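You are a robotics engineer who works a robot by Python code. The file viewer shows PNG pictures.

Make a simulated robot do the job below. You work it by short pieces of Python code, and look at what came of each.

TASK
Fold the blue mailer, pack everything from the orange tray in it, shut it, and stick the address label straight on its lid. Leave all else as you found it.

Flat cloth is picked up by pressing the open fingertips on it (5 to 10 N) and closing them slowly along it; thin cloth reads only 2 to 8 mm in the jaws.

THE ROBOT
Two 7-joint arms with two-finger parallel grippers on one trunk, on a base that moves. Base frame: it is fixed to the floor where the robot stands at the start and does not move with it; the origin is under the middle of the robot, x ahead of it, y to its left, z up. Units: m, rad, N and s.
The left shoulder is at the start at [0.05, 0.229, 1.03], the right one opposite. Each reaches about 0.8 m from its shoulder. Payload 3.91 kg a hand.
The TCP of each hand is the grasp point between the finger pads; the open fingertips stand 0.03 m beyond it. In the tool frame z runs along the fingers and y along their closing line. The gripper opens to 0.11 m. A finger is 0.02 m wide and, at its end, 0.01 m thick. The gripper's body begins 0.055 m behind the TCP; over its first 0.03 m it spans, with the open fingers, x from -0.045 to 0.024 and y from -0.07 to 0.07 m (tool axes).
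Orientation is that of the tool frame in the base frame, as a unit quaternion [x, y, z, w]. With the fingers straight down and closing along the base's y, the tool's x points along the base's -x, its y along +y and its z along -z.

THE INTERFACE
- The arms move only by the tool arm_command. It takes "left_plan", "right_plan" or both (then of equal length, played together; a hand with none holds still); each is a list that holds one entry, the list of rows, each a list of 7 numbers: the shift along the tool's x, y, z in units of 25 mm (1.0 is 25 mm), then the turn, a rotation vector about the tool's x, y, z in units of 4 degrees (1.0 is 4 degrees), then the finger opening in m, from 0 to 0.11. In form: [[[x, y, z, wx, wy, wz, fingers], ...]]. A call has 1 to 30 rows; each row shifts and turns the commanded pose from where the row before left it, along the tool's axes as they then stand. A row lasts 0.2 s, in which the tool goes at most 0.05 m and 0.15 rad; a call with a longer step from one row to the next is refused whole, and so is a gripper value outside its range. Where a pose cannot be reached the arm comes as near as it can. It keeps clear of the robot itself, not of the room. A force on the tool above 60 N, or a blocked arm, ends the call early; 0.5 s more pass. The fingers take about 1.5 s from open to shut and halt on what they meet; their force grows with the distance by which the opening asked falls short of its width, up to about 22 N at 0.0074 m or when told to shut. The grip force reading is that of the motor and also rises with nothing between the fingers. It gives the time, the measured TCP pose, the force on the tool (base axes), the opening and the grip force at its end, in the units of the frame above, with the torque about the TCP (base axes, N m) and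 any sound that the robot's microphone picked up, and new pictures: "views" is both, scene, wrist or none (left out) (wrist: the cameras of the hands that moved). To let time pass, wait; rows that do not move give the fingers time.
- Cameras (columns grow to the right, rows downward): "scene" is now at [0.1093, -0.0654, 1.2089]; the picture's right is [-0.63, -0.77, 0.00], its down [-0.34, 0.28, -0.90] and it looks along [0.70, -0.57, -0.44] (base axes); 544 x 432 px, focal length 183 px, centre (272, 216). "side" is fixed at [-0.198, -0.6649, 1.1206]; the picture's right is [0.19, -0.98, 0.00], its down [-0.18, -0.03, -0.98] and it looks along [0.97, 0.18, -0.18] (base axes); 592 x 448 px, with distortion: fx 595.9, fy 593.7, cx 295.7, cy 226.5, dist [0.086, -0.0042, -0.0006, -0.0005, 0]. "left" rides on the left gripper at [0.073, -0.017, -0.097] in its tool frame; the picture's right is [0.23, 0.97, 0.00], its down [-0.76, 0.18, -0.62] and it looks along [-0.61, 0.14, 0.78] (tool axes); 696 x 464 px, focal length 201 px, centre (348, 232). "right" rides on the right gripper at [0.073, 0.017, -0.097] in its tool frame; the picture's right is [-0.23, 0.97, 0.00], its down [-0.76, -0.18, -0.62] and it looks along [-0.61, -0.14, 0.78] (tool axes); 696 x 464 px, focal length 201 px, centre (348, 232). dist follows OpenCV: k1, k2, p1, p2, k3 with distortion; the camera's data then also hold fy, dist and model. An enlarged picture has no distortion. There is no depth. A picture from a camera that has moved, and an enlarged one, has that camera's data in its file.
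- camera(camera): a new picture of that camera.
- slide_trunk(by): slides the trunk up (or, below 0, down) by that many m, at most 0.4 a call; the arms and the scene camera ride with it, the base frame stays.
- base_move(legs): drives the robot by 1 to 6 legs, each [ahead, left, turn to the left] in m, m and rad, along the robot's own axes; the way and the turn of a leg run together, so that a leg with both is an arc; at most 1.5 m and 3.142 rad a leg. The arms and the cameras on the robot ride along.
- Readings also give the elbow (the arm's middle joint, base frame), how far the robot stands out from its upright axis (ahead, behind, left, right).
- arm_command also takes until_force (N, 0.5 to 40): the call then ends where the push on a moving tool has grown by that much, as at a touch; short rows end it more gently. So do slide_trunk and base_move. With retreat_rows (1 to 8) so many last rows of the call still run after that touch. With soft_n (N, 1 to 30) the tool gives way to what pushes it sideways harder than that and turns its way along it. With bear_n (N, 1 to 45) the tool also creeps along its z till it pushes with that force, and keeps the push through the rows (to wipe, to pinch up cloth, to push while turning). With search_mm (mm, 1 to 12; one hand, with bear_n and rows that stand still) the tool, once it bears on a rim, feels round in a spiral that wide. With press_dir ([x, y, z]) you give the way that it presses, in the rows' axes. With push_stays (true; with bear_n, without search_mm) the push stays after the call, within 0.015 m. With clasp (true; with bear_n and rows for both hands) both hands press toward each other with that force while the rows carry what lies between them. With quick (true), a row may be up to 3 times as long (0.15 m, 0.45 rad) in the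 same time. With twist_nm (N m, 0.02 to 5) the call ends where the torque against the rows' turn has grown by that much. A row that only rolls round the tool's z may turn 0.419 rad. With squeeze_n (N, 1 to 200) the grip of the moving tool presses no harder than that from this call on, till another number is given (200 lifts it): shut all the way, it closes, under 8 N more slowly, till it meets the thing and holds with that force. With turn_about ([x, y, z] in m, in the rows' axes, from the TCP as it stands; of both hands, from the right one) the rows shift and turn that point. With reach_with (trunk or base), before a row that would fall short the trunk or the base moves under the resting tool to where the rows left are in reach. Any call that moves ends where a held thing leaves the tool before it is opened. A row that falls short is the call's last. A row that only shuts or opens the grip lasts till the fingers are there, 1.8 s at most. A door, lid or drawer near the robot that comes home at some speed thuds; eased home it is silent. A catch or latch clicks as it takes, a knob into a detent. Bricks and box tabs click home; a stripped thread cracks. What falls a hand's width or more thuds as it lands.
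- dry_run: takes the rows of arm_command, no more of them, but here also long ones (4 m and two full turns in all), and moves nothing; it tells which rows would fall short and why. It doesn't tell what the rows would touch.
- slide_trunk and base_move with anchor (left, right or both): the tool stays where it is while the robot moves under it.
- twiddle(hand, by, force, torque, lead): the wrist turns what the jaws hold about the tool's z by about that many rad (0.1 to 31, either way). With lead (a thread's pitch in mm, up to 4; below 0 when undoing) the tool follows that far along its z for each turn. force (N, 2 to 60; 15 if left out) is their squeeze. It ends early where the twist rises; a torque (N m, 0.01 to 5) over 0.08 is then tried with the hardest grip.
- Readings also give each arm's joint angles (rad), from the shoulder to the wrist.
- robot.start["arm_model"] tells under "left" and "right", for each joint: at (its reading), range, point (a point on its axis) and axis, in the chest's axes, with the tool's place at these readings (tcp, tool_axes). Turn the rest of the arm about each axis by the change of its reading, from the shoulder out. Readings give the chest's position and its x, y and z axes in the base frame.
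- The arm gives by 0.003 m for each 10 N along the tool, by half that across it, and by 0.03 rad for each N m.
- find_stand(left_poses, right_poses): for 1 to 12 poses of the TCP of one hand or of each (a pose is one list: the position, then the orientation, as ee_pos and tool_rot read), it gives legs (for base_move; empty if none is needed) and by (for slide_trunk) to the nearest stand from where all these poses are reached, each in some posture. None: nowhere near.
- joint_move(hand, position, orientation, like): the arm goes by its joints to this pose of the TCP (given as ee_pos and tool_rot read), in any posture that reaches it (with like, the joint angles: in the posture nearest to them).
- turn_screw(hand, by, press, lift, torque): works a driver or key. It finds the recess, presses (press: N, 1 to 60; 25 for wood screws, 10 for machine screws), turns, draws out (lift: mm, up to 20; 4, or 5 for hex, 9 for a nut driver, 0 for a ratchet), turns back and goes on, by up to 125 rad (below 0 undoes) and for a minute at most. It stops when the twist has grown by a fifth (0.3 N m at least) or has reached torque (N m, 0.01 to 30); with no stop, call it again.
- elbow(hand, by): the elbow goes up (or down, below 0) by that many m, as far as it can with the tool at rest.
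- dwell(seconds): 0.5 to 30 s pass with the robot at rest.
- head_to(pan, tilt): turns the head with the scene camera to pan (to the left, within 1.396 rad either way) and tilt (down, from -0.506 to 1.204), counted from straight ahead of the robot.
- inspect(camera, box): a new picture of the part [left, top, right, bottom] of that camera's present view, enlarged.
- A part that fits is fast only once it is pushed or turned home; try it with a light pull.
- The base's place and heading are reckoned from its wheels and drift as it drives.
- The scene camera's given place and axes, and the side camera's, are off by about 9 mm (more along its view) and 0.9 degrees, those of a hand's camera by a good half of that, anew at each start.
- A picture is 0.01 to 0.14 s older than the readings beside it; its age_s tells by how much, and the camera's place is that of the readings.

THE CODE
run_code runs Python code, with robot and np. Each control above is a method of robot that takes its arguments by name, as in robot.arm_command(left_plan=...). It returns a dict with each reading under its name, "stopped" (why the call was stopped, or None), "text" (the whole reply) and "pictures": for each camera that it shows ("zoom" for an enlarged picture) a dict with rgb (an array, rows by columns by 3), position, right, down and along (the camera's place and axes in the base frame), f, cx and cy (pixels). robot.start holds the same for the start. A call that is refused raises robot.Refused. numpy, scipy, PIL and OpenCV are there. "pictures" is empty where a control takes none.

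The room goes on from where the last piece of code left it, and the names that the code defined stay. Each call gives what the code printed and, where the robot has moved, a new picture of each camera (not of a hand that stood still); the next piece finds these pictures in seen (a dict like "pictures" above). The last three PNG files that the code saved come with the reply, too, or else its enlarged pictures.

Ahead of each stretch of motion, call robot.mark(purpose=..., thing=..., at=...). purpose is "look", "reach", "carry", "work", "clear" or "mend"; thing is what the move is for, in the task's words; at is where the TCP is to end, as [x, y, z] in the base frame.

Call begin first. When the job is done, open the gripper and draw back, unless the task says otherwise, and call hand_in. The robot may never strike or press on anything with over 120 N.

Request:
begin()

```text
The code runs in /workdir/runs/start0.
time_s: 0.0
left_ee_pos: [0.4158, -0.0263, 1.0345]
left_tool_rot: [-0.001, 1.0, 0.0, 0.0]
left_force: [0.1, -0.2, -0.9]
left_torque: [-0.01, 0.03, -0.03]
left_gripper_width: 0.1102
left_grasp_force: 0.1
left_joint angles: [1.927, 0.14, -1.396, 1.431, -1.241, 1.831, -1.773]
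left_elbow: [0.3397, 0.2518, 1.1404]
right_ee_pos: [0.2854, -0.3851, 1.0341]
right_tool_rot: [0.001, 1.0, 0.0, 0.0]
right_force: [0.1, 0.3, 0.0]
right_torque: [0.01, -0.04, -0.01]
right_gripper_width: 0.1098
right_grasp_force: 0.2
right_joint angles: [0.382, 2.002, 0.061, 2.08, 2.159, -1.752, 0.492]
right_elbow: [0.0186, -0.5097, 1.1569]
trunk travel left (down, up): [-0.25, 0.253]
robot x, y, heading: [0.0026, -0.0043, 0.001]
stands out: [0.461, 0.295, 0.314, 0.582]
chest position: [0.0005, -0.0004, 1.0309]
chest axes: [[1.0, 0.0, 0.0], [0.0, 1.0, 0.0], [0.0, 0.0, 1.0]]
head pan, tilt: [-0.686, 0.452]
at 0 s; pictures: scene, right, left, side
```

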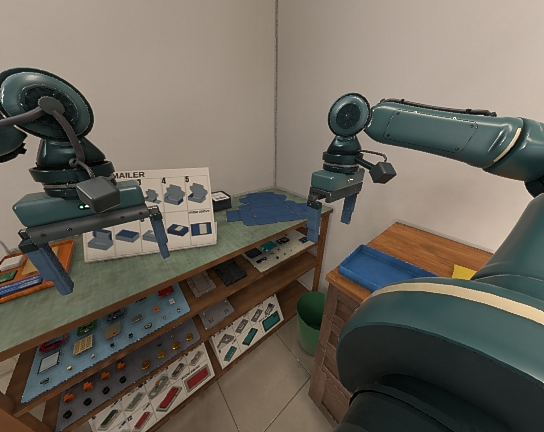

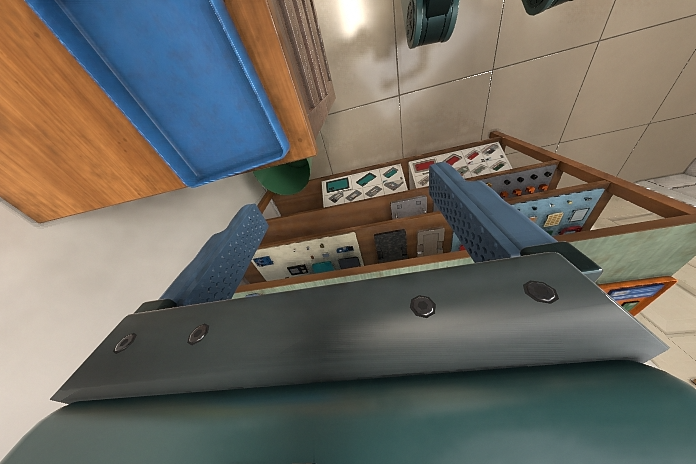

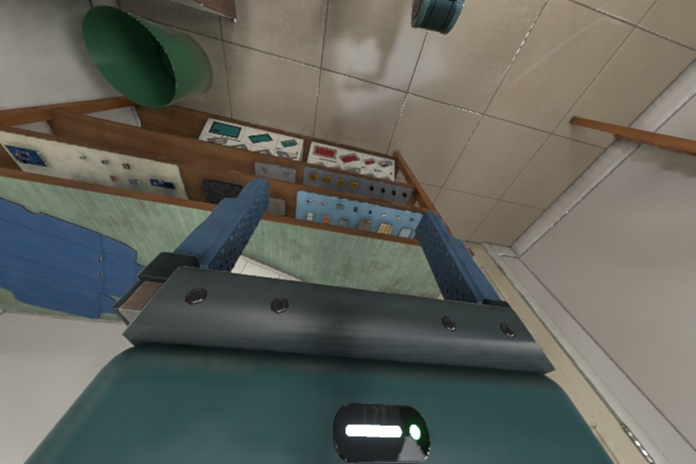

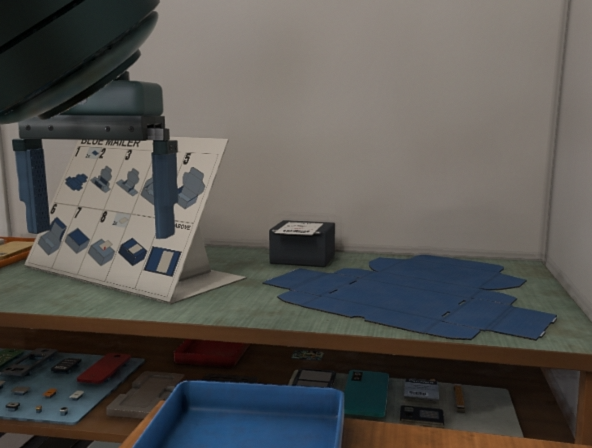

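```python
print(robot.start.keys())
for k,v in robot.start.items():
    if k not in ('pictures',): print(k, v)
for k,p in robot.start['pictures'].items():
    print(k,{a:b for a,b in p.items() if a!='rgb'})
r=robot.inspect(camera='side',box=[20,130,240,310])
r=robot.inspect(camera='side',box=[250,200,570,360])
r=robot.inspect(camera='scene',box=[75,160,225,270])
```

```text
dict_keys(['stopped', 'text', 'time_s', 'left_ee_pos', 'left_tool_rot', 'left_force', 'left_torque', 'left_gripper_width', 'left_grasp_force', 'left_joint angles', 'left_elbow', 'right_ee_pos', 'right_tool_rot', 'right_force', 'right_torque', 'right_gripper_width', 'right_grasp_force', 'right_joint angles', 'right_elbow', 'trunk travel left (down, up)', 'robot x, y, heading', 'stands out', 'chest position', 'chest axes', 'head pan, tilt', 'pictures', 'arm_model'])
stopped None
text time_s: 0.0
left_ee_pos: [0.4158, -0.0263, 1.0345]
left_tool_rot: [-0.001, 1.0, 0.0, 0.0]
left_force: [0.1, -0.2, -0.9]
left_torque: [-0.01, 0.03, -0.03]
left_gripper_width: 0.1102
left_grasp_force: 0.1
left_joint angles: [1.927, 0.14, -1.396, 1.431, -1.241, 1.831, -1.773]
left_elbow: [0.3397, 0.2518, 1.1404]
right_ee_pos: [0.2854, -0.3851, 1.0341]
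right_tool_rot: [0.001, 1.0, 0.0, 0.0]
right_force: [0.1, 0.3, 0.0]
right_torque: [0.01, -0.04, -0.01]
right_gripper_width: 0.1098
right_grasp_force: 0.2
right_joint angles: [0.382, 2.002, 0.061, 2.08, 2.159, -1.752, 0.492]
right_elbow: [0.0186, -0.5097, 1.1569]
trunk travel left (down, up): [-0.25, 0.253]
robot x, y, heading: [0.0026, -0.0043, 0.001]
stands out: [0.461, 0.295, 0.314, 0.582]
chest position: [0.0005, -0.0004, 1.0309]
chest axes: [[1.0, 0.0, 0.0], [0.0, 1.0, 0.0], [0.0, 0.0, 1.0]]
head pan, tilt: [-0.686, 0.452]
time_s 0.0
left_ee_pos [0.4158, -0.0263, 1.0345]
left_tool_rot [-0.001, 1.0, 0.0, 0.0]
left_force [0.1, -0.2, -0.9]
left_torque [-0.01, 0.03, -0.03]
left_gripper_width 0.1102
left_grasp_force 0.1
left_joint angles [1.927, 0.14, -1.396, 1.431, -1.241, 1.831, -1.773]
left_elbow [0.3397, 0.2518, 1.1404]
right_ee_pos [0.2854, -0.3851, 1.0341]
right_tool_rot [0.001, 1.0, 0.0, 0.0]
right_force [0.1, 0.3, 0.0]
right_torque [0.01, -0.04, -0.01]
right_gripper_width 0.1098
right_grasp_force 0.2
right_joint angles [0.382, 2.002, 0.061, 2.08, 2.159, -1.752, 0.492]
right_elbow [0.0186, -0.5097, 1.1569]
trunk travel left (down, up) [-0.25, 0.253]
robot x, y, heading [0.0026, -0.0043, 0.001]
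stands out [0.461, 0.295, 0.314, 0.582]
chest position [0.0005, -0.0004, 1.0309]
chest axes [[1.0, 0.0, 0.0], [0.0, 1.0, 0.0], [0.0, 0.0, 1.0]]
head pan, tilt [-0.686, 0.452]
arm_model {'left': {'at': [1.92719, 0.1398, -1.39557, 1.43187, -1.24075, 1.83068, -1.77291], 'range': [[-1.15192, 2.96706], [-0.40143, 2.56563], [-2.56563, 2.56563], [0.03491, 2.51327], [-2.86234, 2.86234], [-2.00713, 2.00713], [-3.00197, 3.00197]], 'point': [[0.05, 0.1646, 0.0], [0.05, 0.229, 0.0], [0.1363, 0.242, 0.0321], [0.339, 0.2527, 0.1113], [0.376, 0.1673, 0.1423], [0.4159, -0.0258, 0.1947], [0.4159, -0.0258, 0.1397]], 'axis': [[0.0, -1.0, 0.0], [-0.349, 0.0, 0.9371], [-0.928, -0.1393, -0.3456], [0.3664, -0.1726, -0.9143], [-0.1955, 0.9464, -0.257], [0.9793, 0.2023, -0.0002], [0.0002, 0.0002, 1.0]], 'slides': [False, False, False, False, False, False, False], 'tcp': [0.4159, -0.0258, 0.0047], 'tool_axes': [[-1.0, -0.0015, 0.0002], [-0.0015, 1.0, -0.0002], [-0.0002, -0.0002, -1.0]]}, 'right': {'at': [0.38223, 2.00154, 0.06056, 2.08131, 2.1581, -1.75144, 0.49271], 'range': [[-1.15192, 2.96706], [-0.40143, 2.56563], [-2.56563, 2.56563], [0.03491, 2.51327], [-2.86234, 2.86234], [-2.00713, 2.00713], [-3.00197, 3.00197]], 'point': [[0.05, -0.1646, 0.0], [0.05, -0.229, 0.0], [0.0355, -0.3135, 0.036], [0.0198, -0.5102, 0.1286], [0.1091, -0.481, 0.1568], [0.2858, -0.386, 0.1935], [0.2859, -0.386, 0.1385]], 'axis': [[0.0, -1.0, 0.0], [-0.9278, 0.0, -0.373], [-0.1558, -0.9086, 0.3875], [-0.3944, 0.4169, 0.8189], [0.8663, 0.466, 0.18], [0.4738, -0.8806, -0.0002], [0.0002, 0.0003, -1.0]], 'slides': [False, False, False, False, False, False, False], 'tcp': [0.2859, -0.3859, 0.0035], 'tool_axes': [[-1.0, -0.0008, -0.0002], [-0.0008, 1.0, 0.0003], [0.0002, 0.0003, -1.0]]}}
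scene {'position': array([ 0.1093, -0.0654,  1.2089]), 'right': array([-0.6327, -0.7744,  0.    ]), 'down': array([-0.338 ,  0.2762, -0.8997]), 'along': array([ 0.6967, -0.5693, -0.4365]), 'f': 183.1, 'cx': 272.0, 'cy': 216.0, 'age_s': 0.082}
right {'position': array([ 0.2142, -0.368 ,  1.131 ]), 'right': array([0.2266, 0.9739, 0.0016]), 'down': array([ 0.7614, -0.1782,  0.6233]), 'along': array([ 0.6074, -0.14  , -0.782 ]), 'f': 200.7, 'cx': 348.0, 'cy': 232.0, 'age_s': 0.106}
left {'position': array([ 0.3424, -0.0429,  1.1322]), 'right': array([-2.294e-01,  9.733e-01, -5.000e-04]), 'down': array([0.7601, 0.1796, 0.6245]), 'along': array([ 0.6079,  0.1429, -0.7811]), 'f': 200.7, 'cx': 348.0, 'cy': 232.0, 'age_s': 0.105}
side {'position': array([-0.198 , -0.6649,  1.1206]), 'right': array([ 0.1866, -0.9824,  0.    ]), 'down': array([-0.1813, -0.0344, -0.9828]), 'along': array([ 0.9656,  0.1834, -0.1846]), 'f': 595.9, 'cx': 295.7, 'cy': 226.5, 'fy': 593.7, 'dist': array([ 0.086 , -0.0042, -0.0006, -0.0005,  0.    ]), 'model': 'radial', 'age_s': 0.1}
at 0 s; pictures: 002_zoom.png, 003_zoom.png, 004_zoom.png
```

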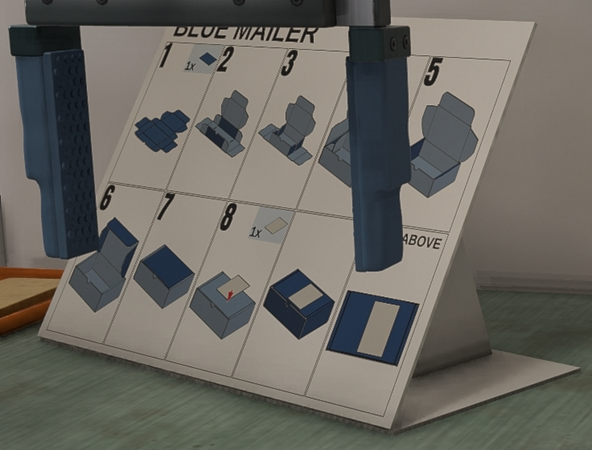

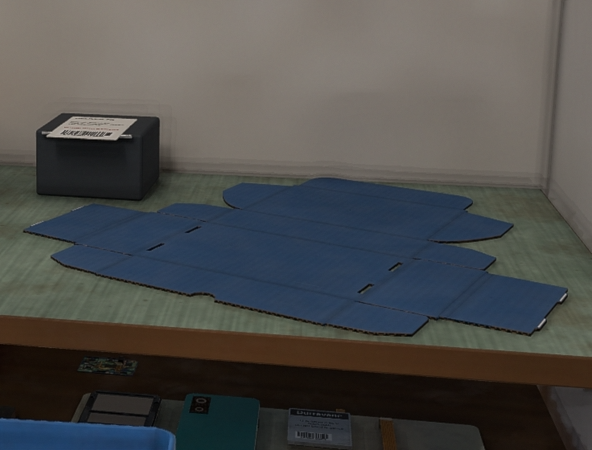

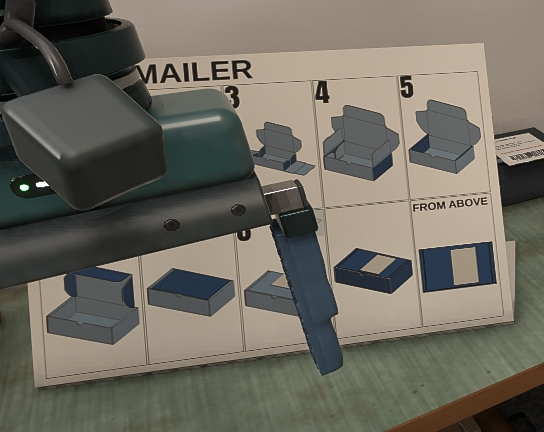

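```python
from PIL import Image
def save(r,name,key='zoom',scale=1):
    im=Image.fromarray(r['pictures'][key]['rgb'])
    if scale!=1: im=im.resize((int(im.width*scale),int(im.height*scale)),Image.LANCZOS)
    im.save(name)
r=robot.inspect(camera='side',box=[60,140,160,215]); save(r,'a.png',scale=1.8)
r=robot.inspect(camera='side',box=[35,200,135,275]); save(r,'b.png',scale=1.8)
r=robot.inspect(camera='scene',box=[135,165,225,237]); save(r,'c.png',scale=1.8)
```

```text
at 0 s; pictures: a.png, b.png, c.png
```

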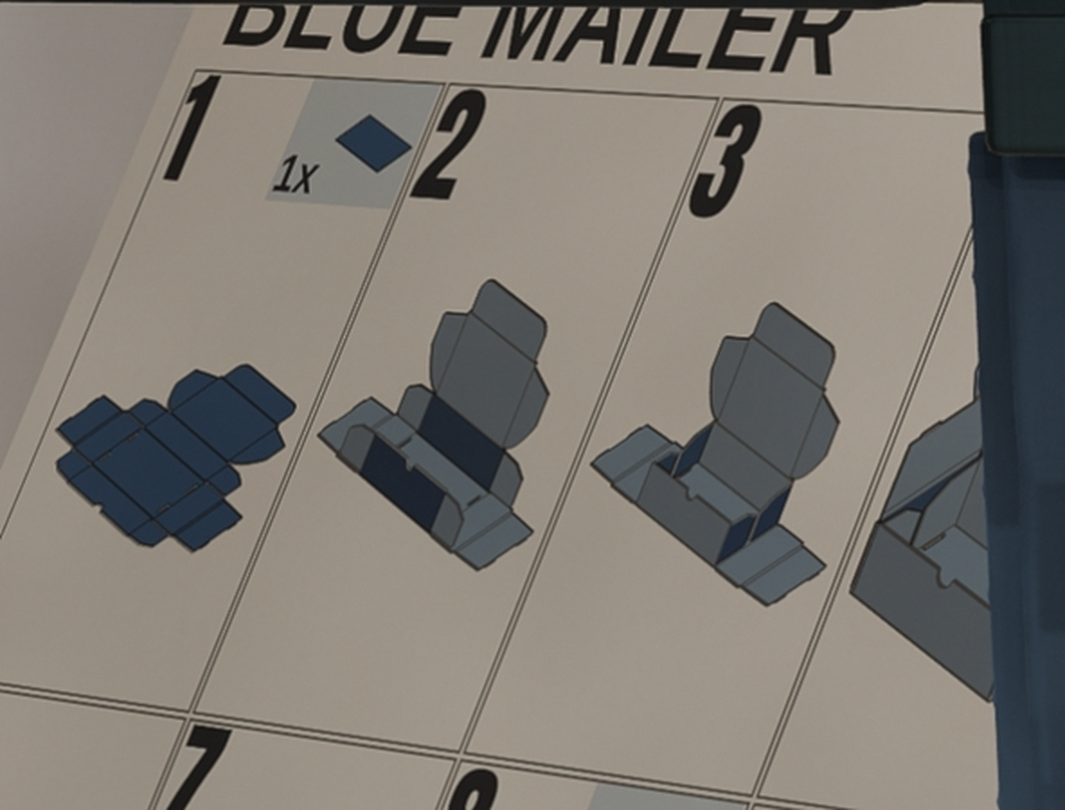

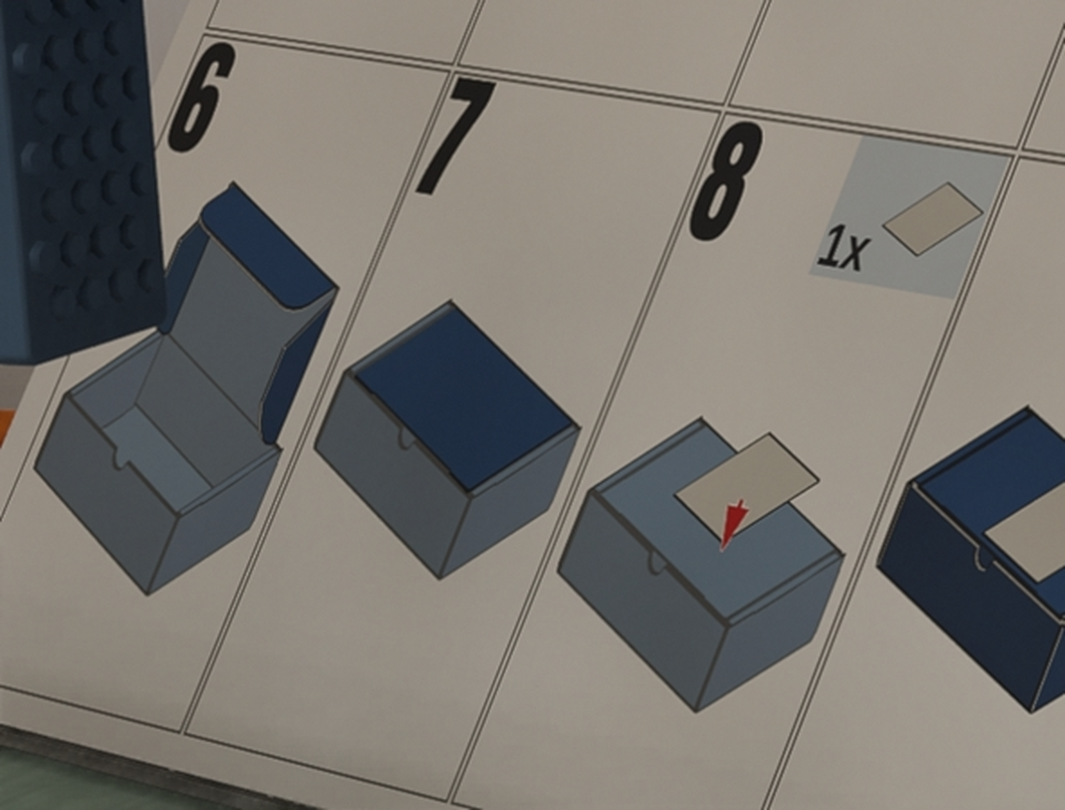

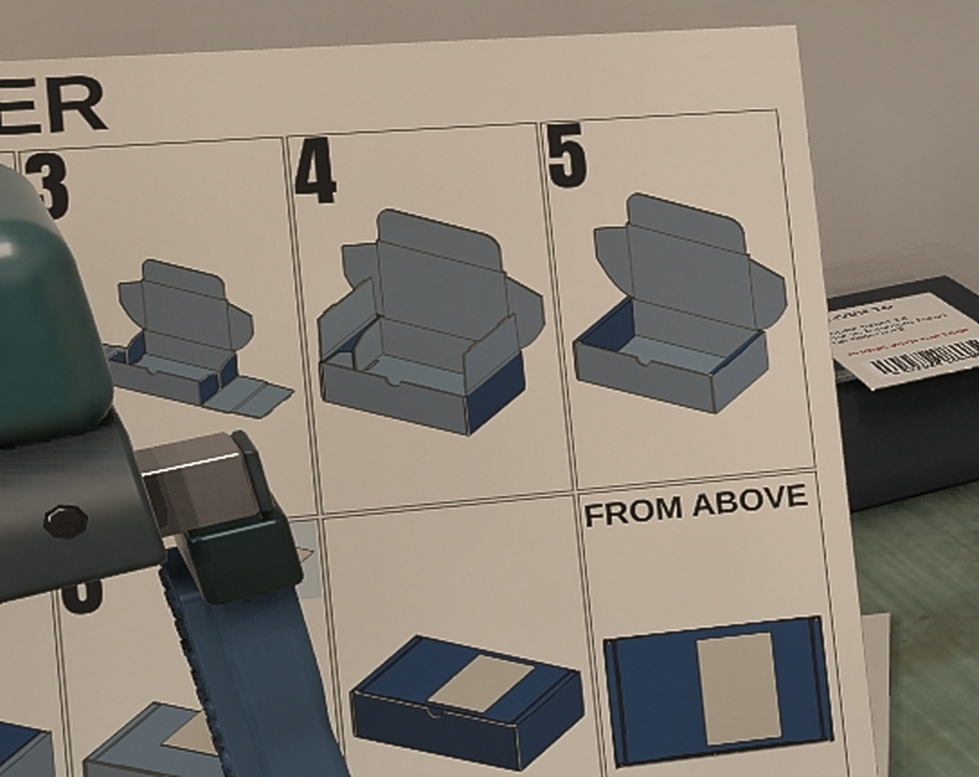

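```python
import cv2
from scipy.spatial.transform import Rotation as Rot
np.set_printoptions(precision=4,suppress=True,linewidth=160)
def ray(p,u,v):
    fy=p.get('fy',p['f'])
    if 'dist' in p and p['dist'] is not None:
        K=np.array([[p['f'],0,p['cx']],[0,fy,p['cy']],[0,0,1]])
        x,y=cv2.undistortPoints(np.array([[[u,v]]],float),K,np.array(p['dist'],float))[0,0]
    else:
        x=(u-p['cx'])/p['f']; y=(v-p['cy'])/fy
    d=np.array(p['along'])+x*np.array(p['right'])+y*np.array(p['down'])
    return np.array(p['position']),d/np.linalg.norm(d)
def onz(p,u,v,z):
    o,d=ray(p,u,v); return o+d*(z-o[2])/d[2]
def proj(p,P):
    P=np.atleast_2d(np.array(P,float))-np.array(p['position'])
    c=np.stack([P@np.array(p['right']),P@np.array(p['down']),P@np.array(p['along'])],1)
    fy=p.get('fy',p['f'])
    if 'dist' in p and p['dist'] is not None:
        K=np.array([[p['f'],0,p['cx']],[0,fy,p['cy']],[0,0,1]])
        return cv2.projectPoints(c,np.zeros(3),np.zeros(3),K,np.array(p['dist'],float))[0][:,0]
    return np.stack([p['cx']+p['f']*c[:,0]/c[:,2],p['cy']+fy*c[:,1]/c[:,2]],1)
def tri(*obs):
    A=np.zeros((3,3));b=np.zeros(3);R=[]
    for p,u,v in obs:
        o,d=ray(p,u,v);M=np.eye(3)-np.outer(d,d);A+=M;b+=M@o;R.append((o,M))
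    X=np.linalg.solve(A,b)
    return X,[round(float(np.linalg.norm(M@(X-o))),4) for o,M in R]
S0=robot.start['pictures']
r=robot.inspect(camera='scene',box=[205,175,320,255]); zs=r['pictures']['zoom']; save(r,'a.png',scale=2)
print({a:b for a,b in zs.items() if a!='rgb'},zs['rgb'].shape)
r=robot.inspect(camera='scene',box=[0,220,110,310]); zt=r['pictures']['zoom']; save(r,'b.png',scale=2)
r=robot.inspect(camera='left',box=[0,180,180,340]); zl=r['pictures']['zoom']; save(r,'c.png',scale=1.5)
```

```text
{'position': array([ 0.1093, -0.0654,  1.2089]), 'right': array([-0.6327, -0.7744,  0.    ]), 'down': array([-0.338 ,  0.2762, -0.8997]), 'along': array([ 0.6967, -0.5693, -0.4365]), 'f': 866.1, 'cx': 316.9, 'cy': 220.7, 'age_s': 0.082} (432, 544, 3)
at 0 s; pictures: a.png, b.png, c.png
```

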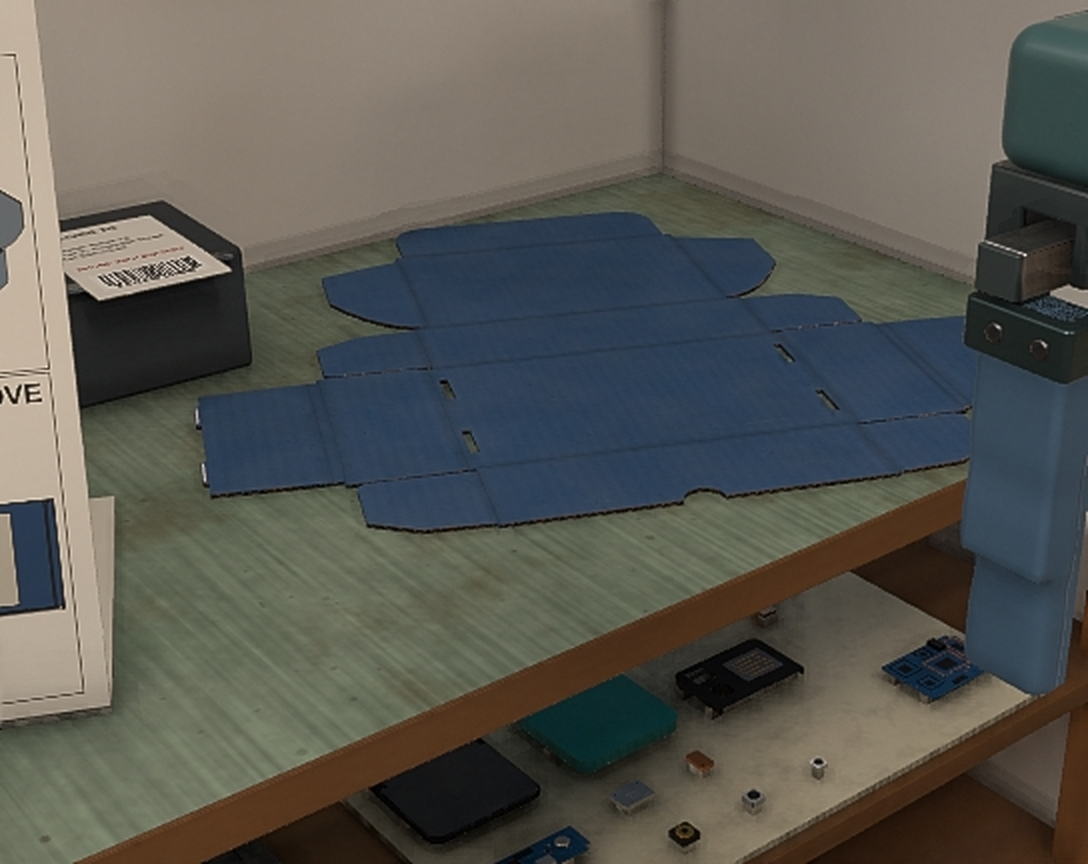

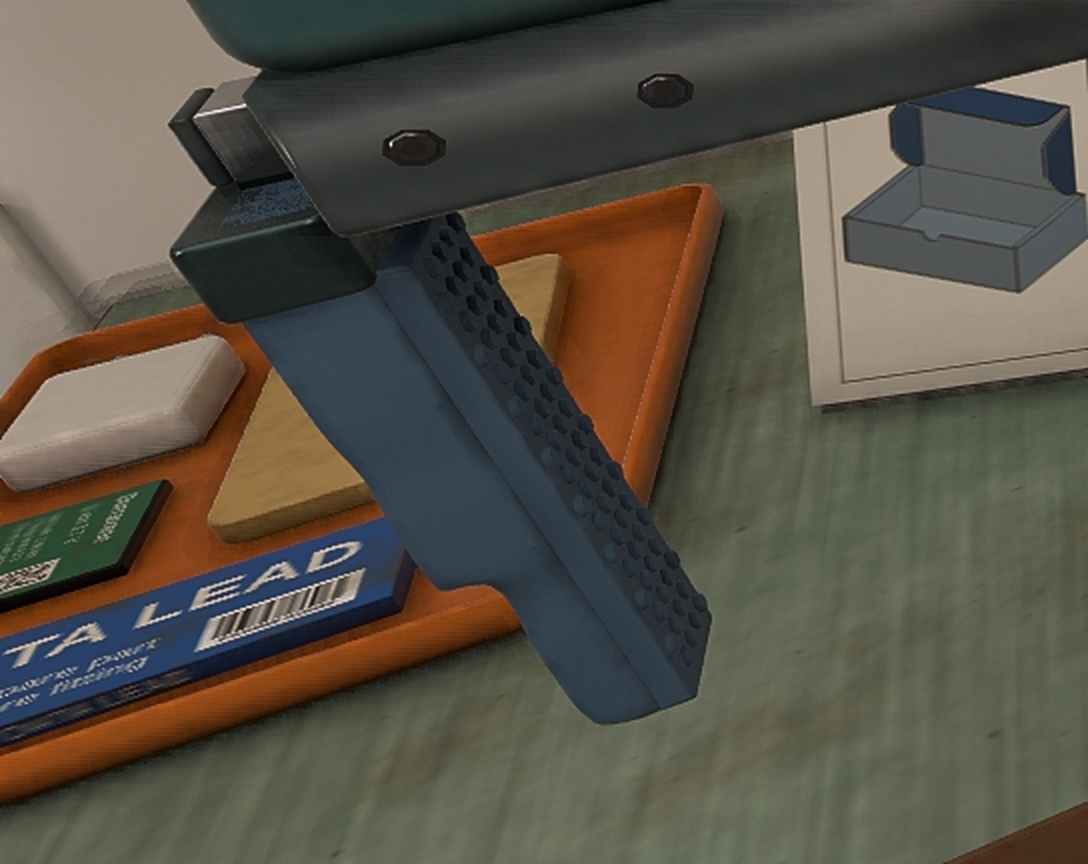

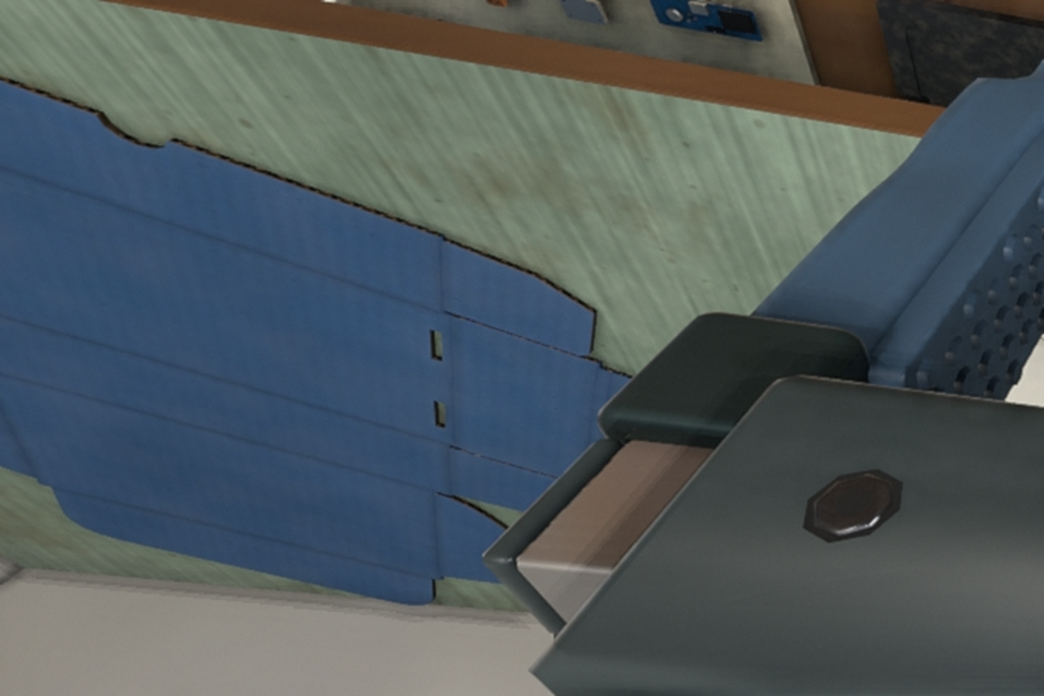

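```python
r=robot.inspect(camera='side',box=[250,200,570,360]); zd=r['pictures']['zoom']; save(r,'a.png',scale=2)
# slot centres
obs={
'slotL_front':[(zs,471/2,441/2),(zl,436/1.5,345/1.5),(zd,156,247)],
'slotL_back':[(zs,447/2,389/2),(zl,440/1.5,413/1.5),(zd,193,229)],
'slotR_front':[(zs,827/2,400/2),(zd,366,288)],
'slotR_back':[(zs,784/2,353/2),(zd,396,267)],
'notch':[(zs,705/2,490/2),(zl,140/1.5,143/1.5),(zd,204,294)],
'earFL':[(zs,368/2,524/2),(zl,595/1.5,312/1.5),(zd,52,257)],
}
for k,o in obs.items():
    print(k,*tri(*o))
```

```text
slotL_front [ 0.8201 -0.5362  0.8027] [0.0056, 0.0039, 0.0079]
slotL_back [ 0.8869 -0.5651  0.8025] [0.0058, 0.0043, 0.0086]
slotR_front [ 0.7437 -0.7279  0.8009] [0.0065, 0.0065]
slotR_back [ 0.8109 -0.7581  0.8001] [0.0065, 0.0065]
notch [ 0.695  -0.5933  0.8042] [0.0049, 0.0018, 0.0059]
earFL [ 0.7754 -0.4442  0.8012] [0.0051, 0.0048, 0.008]
at 0 s; pictures: a.png
```

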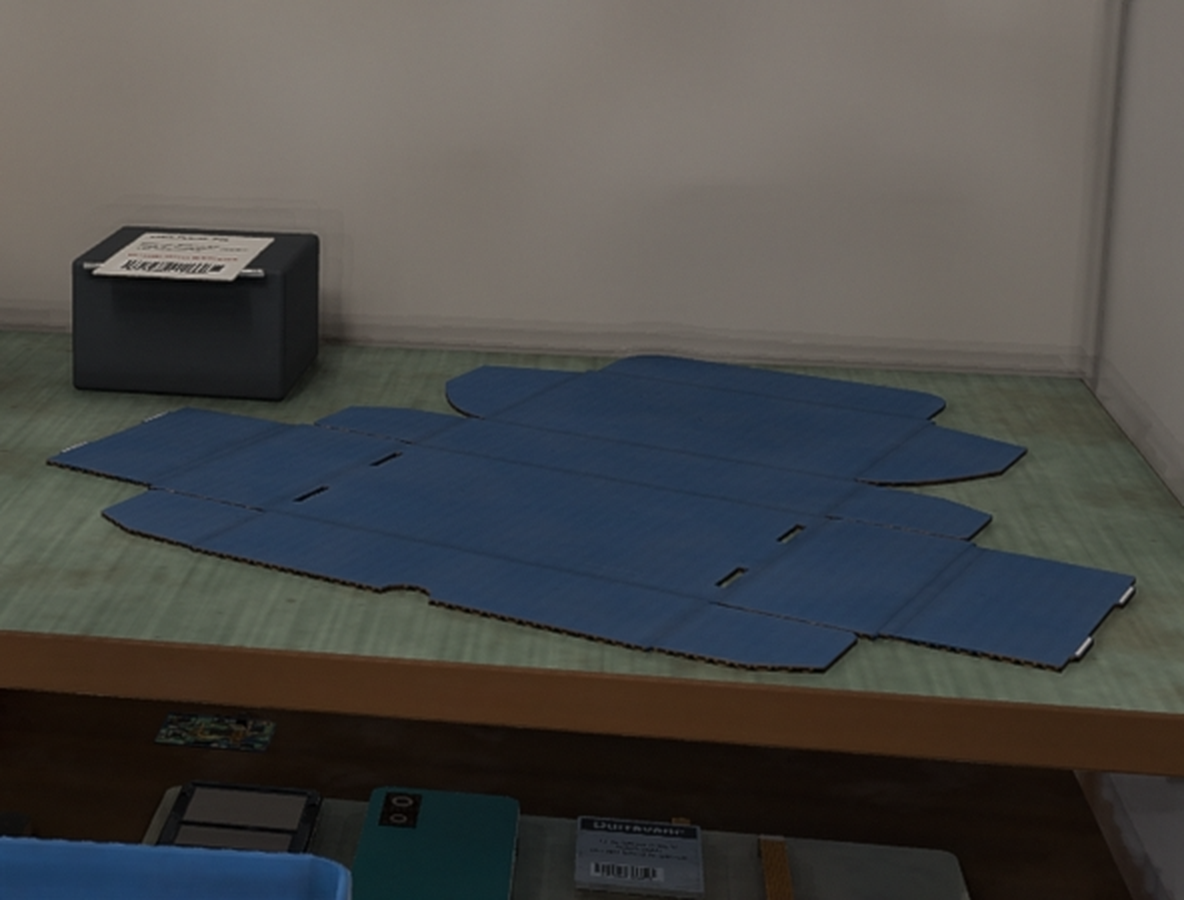

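```python
from PIL import ImageDraw
def topview(p,z,x0,x1,y0,y1,res=0.001,grid=0.05,name=None):
    # image up = +x, image left = +y
    xs=np.arange(x1,x0,-res); ys=np.arange(y1,y0,-res)
    X,Y=np.meshgrid(xs,ys,indexing='ij')
    P=np.stack([X.ravel(),Y.ravel(),np.full(X.size,z)],1)
    Q=P-np.array(p['position']); dep=Q@np.array(p['along'])
    if 'dist' in p and p['dist'] is not None:
        x=(Q@p['right'])/dep;y=(Q@p['down'])/dep;r2=x*x+y*y;k=p['dist']
        s=1+k[0]*r2+k[1]*r2*r2
        uv=np.stack([p['cx']+p['f']*(x*s+2*k[2]*x*y+k[3]*(r2+2*x*x)),p['cy']+p['fy']*(y*s+k[2]*(r2+2*y*y)+2*k[3]*x*y)],1)
        uv[r2>1]=-10
    else: uv=proj(p,P)
    uv[dep<=0.01]=-10
    im=cv2.remap(p['rgb'],uv[:,0].reshape(X.shape).astype(np.float32),uv[:,1].reshape(X.shape).astype(np.float32),cv2.INTER_CUBIC)
    im=Image.fromarray(im); d=ImageDraw.Draw(im,'RGBA')
    if grid:
        for gx in np.arange(np.ceil(x0/grid)*grid,x1,grid):
            v=(x1-gx)/res; d.line([(0,v),(im.width,v)],fill=(255,255,0,70)); d.text((2,v),'%.2f'%gx,fill=(255,255,0,255))
        for gy in np.arange(np.ceil(y0/grid)*grid,y1,grid):
            u=(y1-gy)/res; d.line([(u,0),(u,im.height)],fill=(255,255,0,70)); d.text((u+1,2),'%.2f'%gy,fill=(255,255,0,255))
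    if name: im.save(name)
    return im
topview(S0['scene'],0.802,-0.3,1.4,-1.3,0.7,0.0018,0.1,'a.png')
topview(zd,0.802,0.55,1.3,-1.1,-0.2,0.0008,0.05,'b.png')
topview(S0['right'],0.802,-0.3,1.4,-1.3,0.7,0.0018,0.1,'c.png')
```

```text
at 0 s; pictures: a.png, b.png, c.png
```

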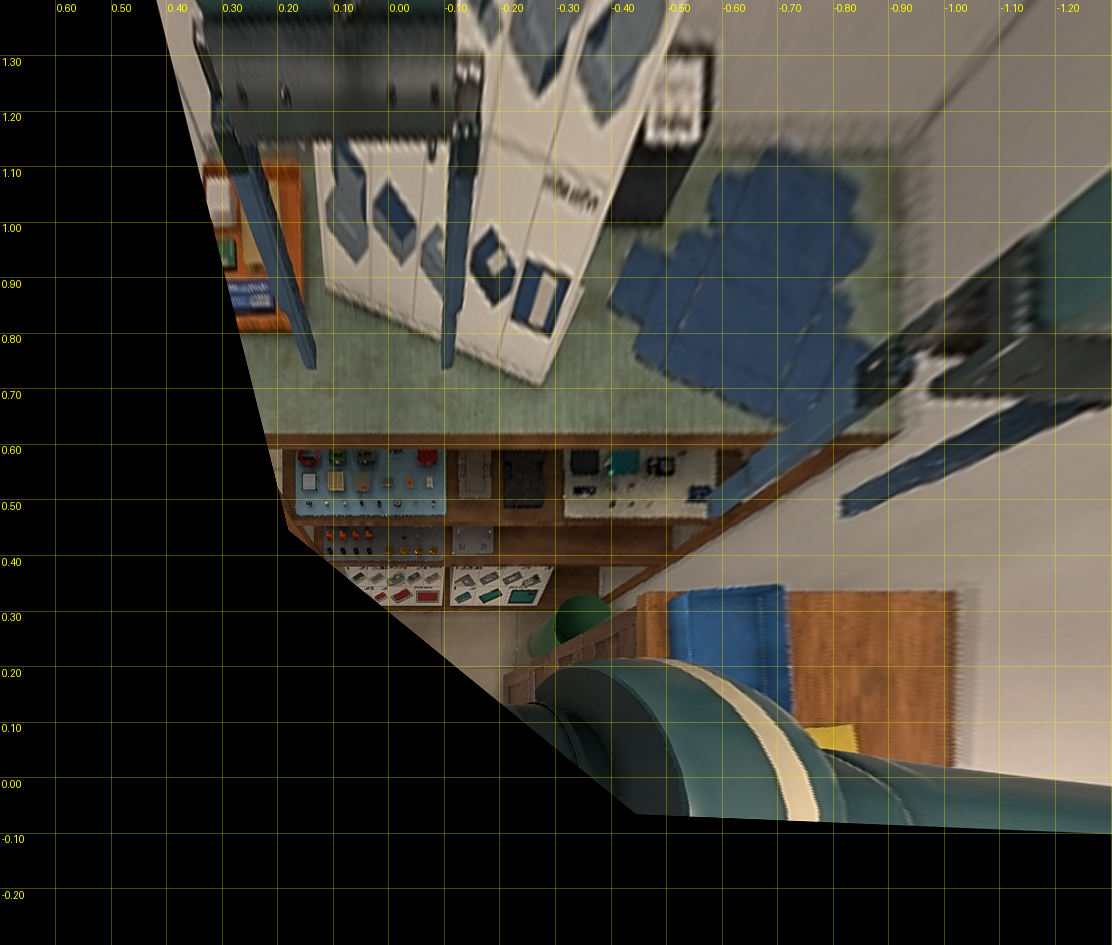

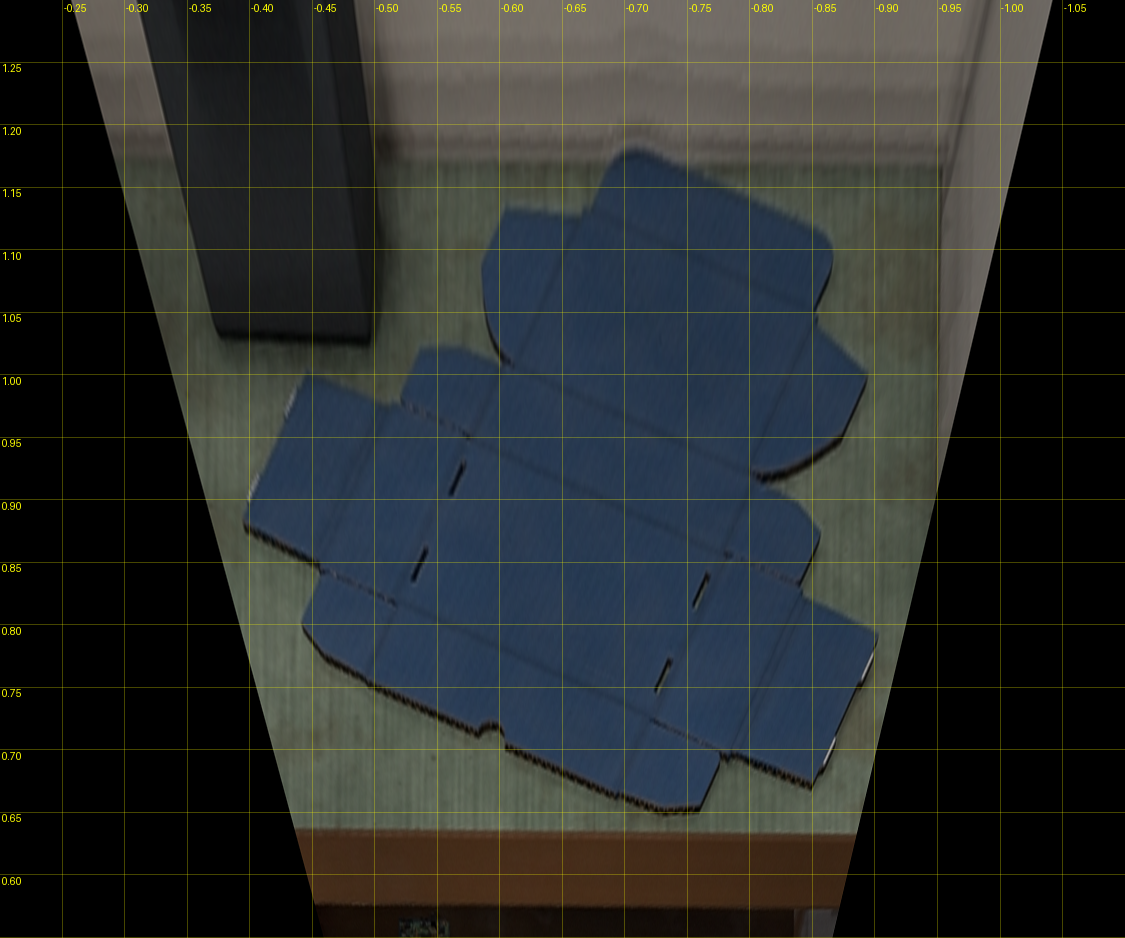

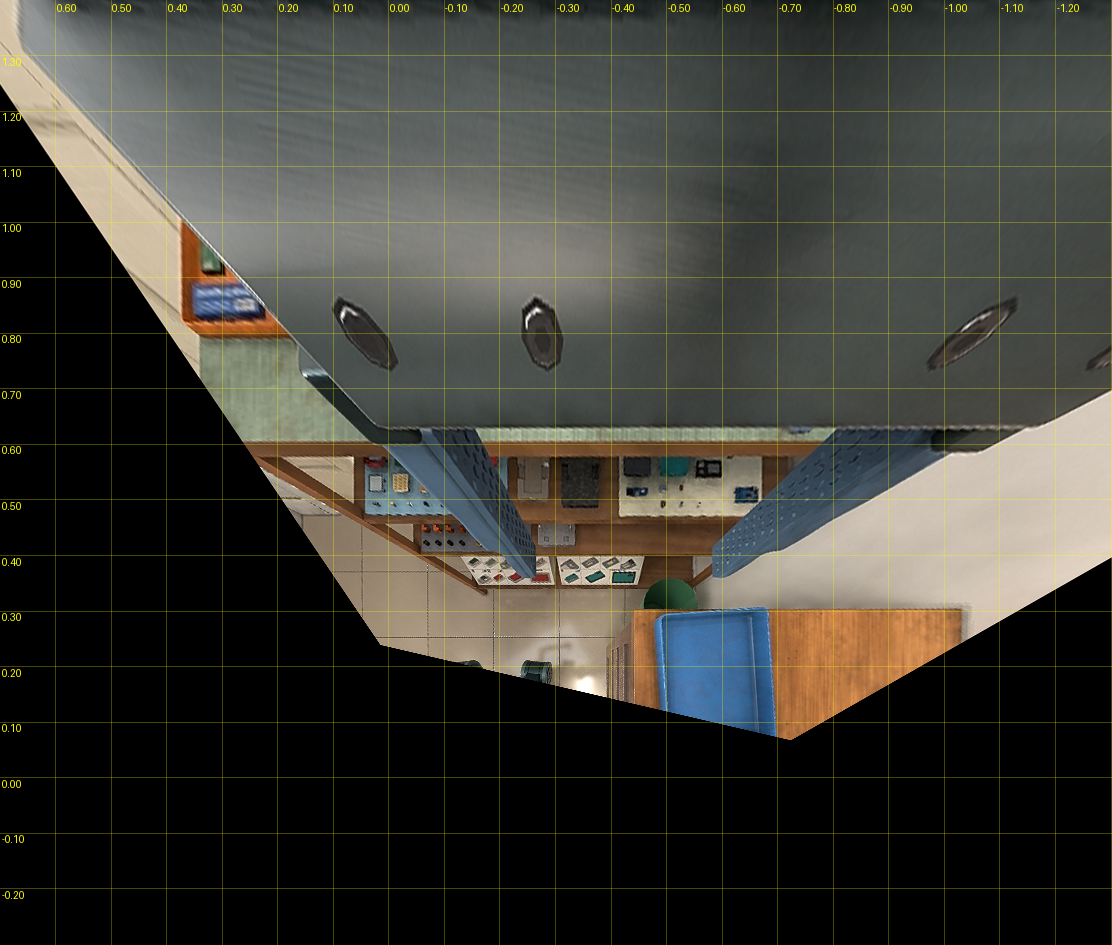

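```python
r=robot.inspect(camera='right',box=[260,0,600,226]); zr=r['pictures']['zoom']; save(r,'a.png',scale=1.5)
r=robot.inspect(camera='left',box=[60,0,500,293]); zl2=r['pictures']['zoom']; save(r,'b.png',scale=1.5)
print('wheel R', onz(S0['right'],432,35,0.05), onz(S0['right'],545,8,0.05), onz(S0['left'],437,22,0.05))
print('cab floor corner', onz(S0['right'],333,100,0.0), onz(S0['scene'],308,395,0.0), onz(S0['left'],236,22,0))
print('cab top corner', tri((S0['right'],316,154),(S0['scene'],326,275)))
print('bin', tri((S0['left'],130,55),(S0['scene'],314,306)))
down=[0,1,0,0]
for P in ([0.815,-0.647,0.835],[0.72,-0.52,0.835],[0.70,-0.45,0.835]):
    a=robot.find_stand(left_poses=[[P[0],P[1]+0.09,P[2]]+down],right_poses=[[P[0],P[1]-0.09,P[2]]+down])
    print(P,a['text'])
```

```text
wheel R [ 0.1792 -0.0246  0.05  ] [0.1996 0.3752 0.05  ] [0.1243 0.2487 0.05  ]
cab floor corner [ 0.2993 -0.4587  0.    ] [ 0.3315 -0.4802  0.    ] [ 0.2955 -0.5072  0.    ]
cab top corner (array([ 0.3034, -0.4294,  0.8378]), [0.0107, 0.0107])
bin (array([ 0.4368, -0.5844,  0.4613]), [0.0008, 0.0008])
[0.815, -0.647, 0.835] legs: None
by: None
[0.72, -0.52, 0.835] legs: None
by: None
[0.7, -0.45, 0.835] legs: [[0.3, -0.075, 0.0], [0.0, 0.0, -0.524]]
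by: 0.0
at 0 s; pictures: scene, side, a.png, b.png
```

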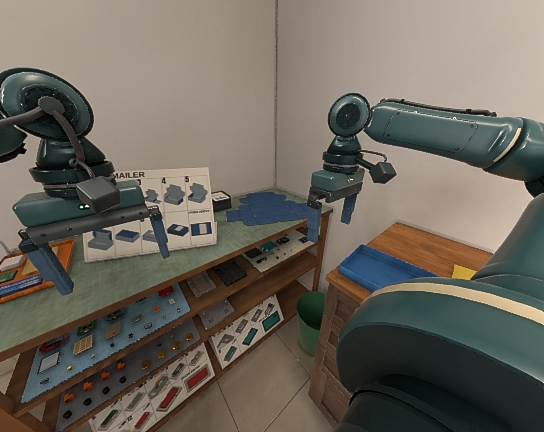

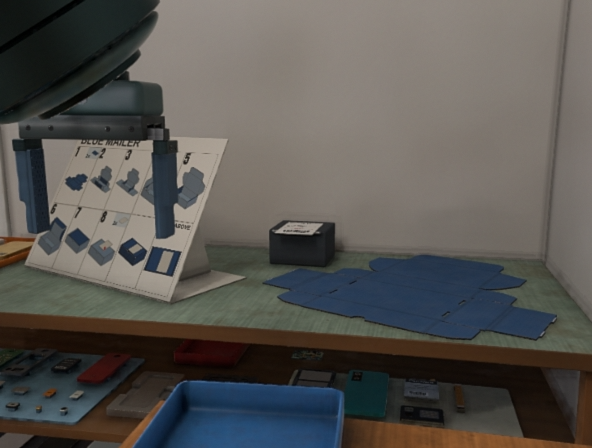

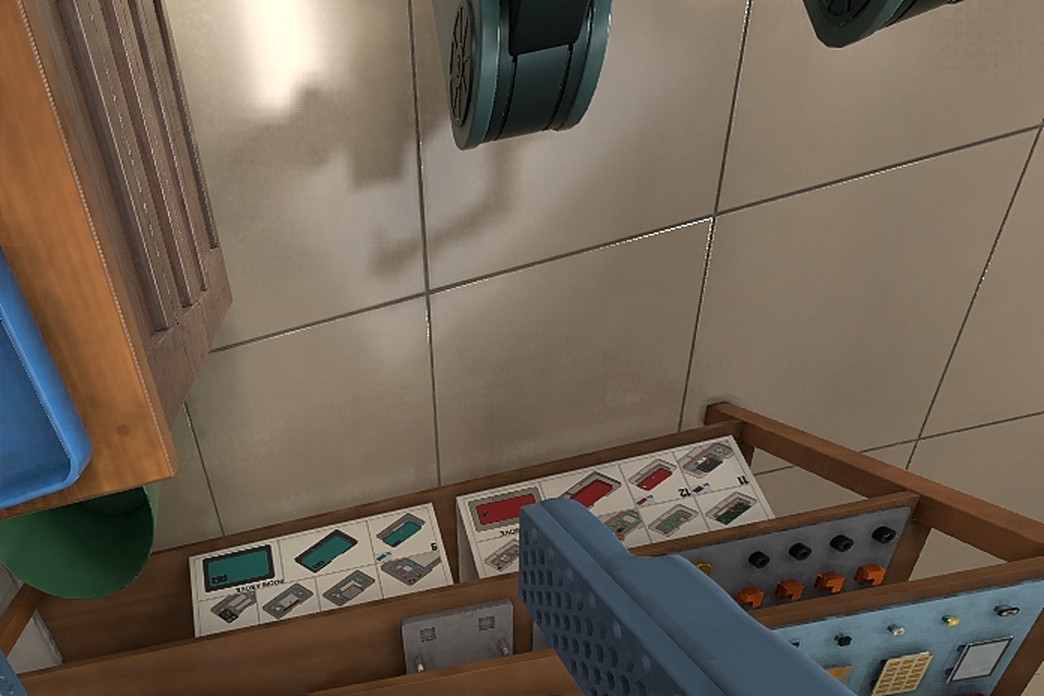

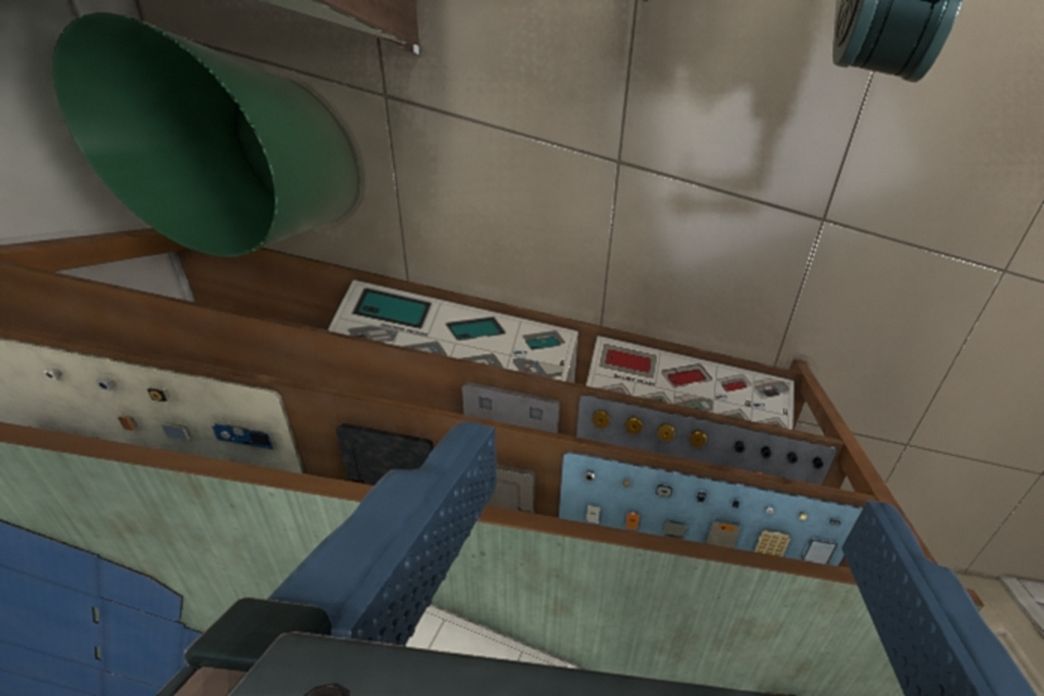

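```python
AM=robot.start['arm_model']
def fk_chest(h,q,full=False):
    m=AM[h]; R=np.eye(3); t=np.zeros(3); pts=[]; axs=[]
    for i in range(7):
        p=np.array(m['point'][i]); a=np.array(m['axis'][i]); a=a/np.linalg.norm(a)
        pw=R@p+t; aw=R@a; pts.append(pw); axs.append(aw)
        Ri=Rot.from_rotvec(aw*(q[i]-m['at'][i])).as_matrix()
        R=Ri@R; t=Ri@(t-pw)+pw
    T=R@np.array(m['tcp'])+t; TR=R@np.array(m['tool_axes']).T
    return (T,TR,np.array(pts),np.array(axs)) if full else (T,TR)
def quat(x,y,z): return list(Rot.from_matrix(np.array([x,y,z]).T).as_quat())
res=set()
for h in ('left','right'):
  for P in ([0.8,-0.65],[0.85,-0.7],[0.9,-0.75],[0.95,-0.5],[1.0,-0.45],[1.05,-0.45],[1.0,-0.2],[0.75,-0.55],[0.7,-0.8],[0.95,0.25],[1.05,0.3]):
    kw={h+'_poses':[[P[0],P[1],0.835]+down]}
    a=robot.find_stand(**kw); print(h,P,a['text'].replace('\n',' '))
```

```text
left [0.8, -0.65] legs: None by: None
left [0.85, -0.7] legs: None by: None
left [0.9, -0.75] legs: None by: None
left [0.95, -0.5] legs: [[0.3, -0.075, 0.0], [0.0, 0.0, -1.571]] by: 0.0
left [1.0, -0.45] legs: [[0.3, -0.075, 0.0], [0.0, 0.0, -1.571]] by: 0.0
left [1.05, -0.45] legs: None by: None
left [1.0, -0.2] legs: [[0.3, -0.075, 0.0], [0.0, 0.0, -1.571]] by: 0.0
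left [0.75, -0.55] legs: [[0.3, -0.075, 0.0], [0.0, 0.0, -1.571]] by: 0.0
left [0.7, -0.8] legs: None by: None
left [0.95, 0.25] legs: [[0.3, 0.075, 0.0], [0.0, 0.0, -0.524]] by: 0.0
left [1.05, 0.3] legs: [[0.3, 0.225, 0.0], [0.0, 0.0, -1.047]] by: 0.0
right [0.8, -0.65] legs: [[0.3, -0.075, 0.0], [0.0, 0.0, 0.262]] by: 0.0
right [0.85, -0.7] legs: None by: None
right [0.9, -0.75] legs: None by: None
right [0.95, -0.5] legs: [[0.3, -0.075, 0.0], [0.0, 0.0, 0.524]] by: 0.0
right [1.0, -0.45] legs: [[0.3, -0.075, 0.0], [0.0, 0.0, 0.524]] by: 0.0
right [1.05, -0.45] legs: None by: None
right [1.0, -0.2] legs: [[0.3, -0.075, 0.0], [0.0, 0.0, 1.047]] by: 0.0
right [0.75, -0.55] legs: [[0.3, -0.075, 0.0]] by: 0.0
right [0.7, -0.8] legs: None by: None
right [0.95, 0.25] legs: [[0.3, 0.375, 0.0], [0.0, 0.0, 0.524]] by: 0.0
right [1.05, 0.3] legs: [[0.6, 0.675, 0.0]] by: 0.0
at 0 s; pictures: scene, side
```

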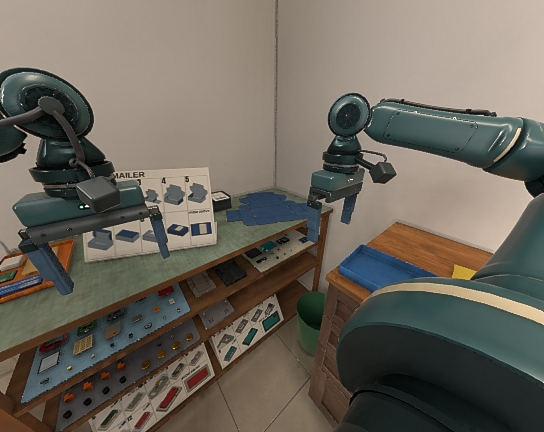

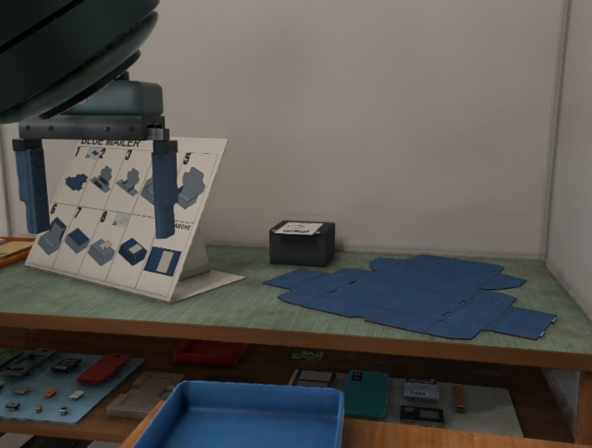

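```python
robot.mark(purpose='look',thing='floor between bench and cabinet',at=[0.4158,-0.0263,1.0345])
r=robot.head_to(pan=0.0,tilt=1.1); S1=r['pictures']['scene']; save(r,'a.png','scene',2)
print({a:b for a,b in S1.items() if a!='rgb'})
```

```text
{'position': array([0.0982, 0.    , 1.1511]), 'right': array([-0.0001, -1.    ,  0.    ]), 'down': array([-0.891 ,  0.0001, -0.4541]), 'along': array([ 0.4541,  0.    , -0.891 ]), 'f': 183.1, 'cx': 272.0, 'cy': 216.0, 'age_s': 0.105}
at 1 s; pictures: scene, side, a.png
```

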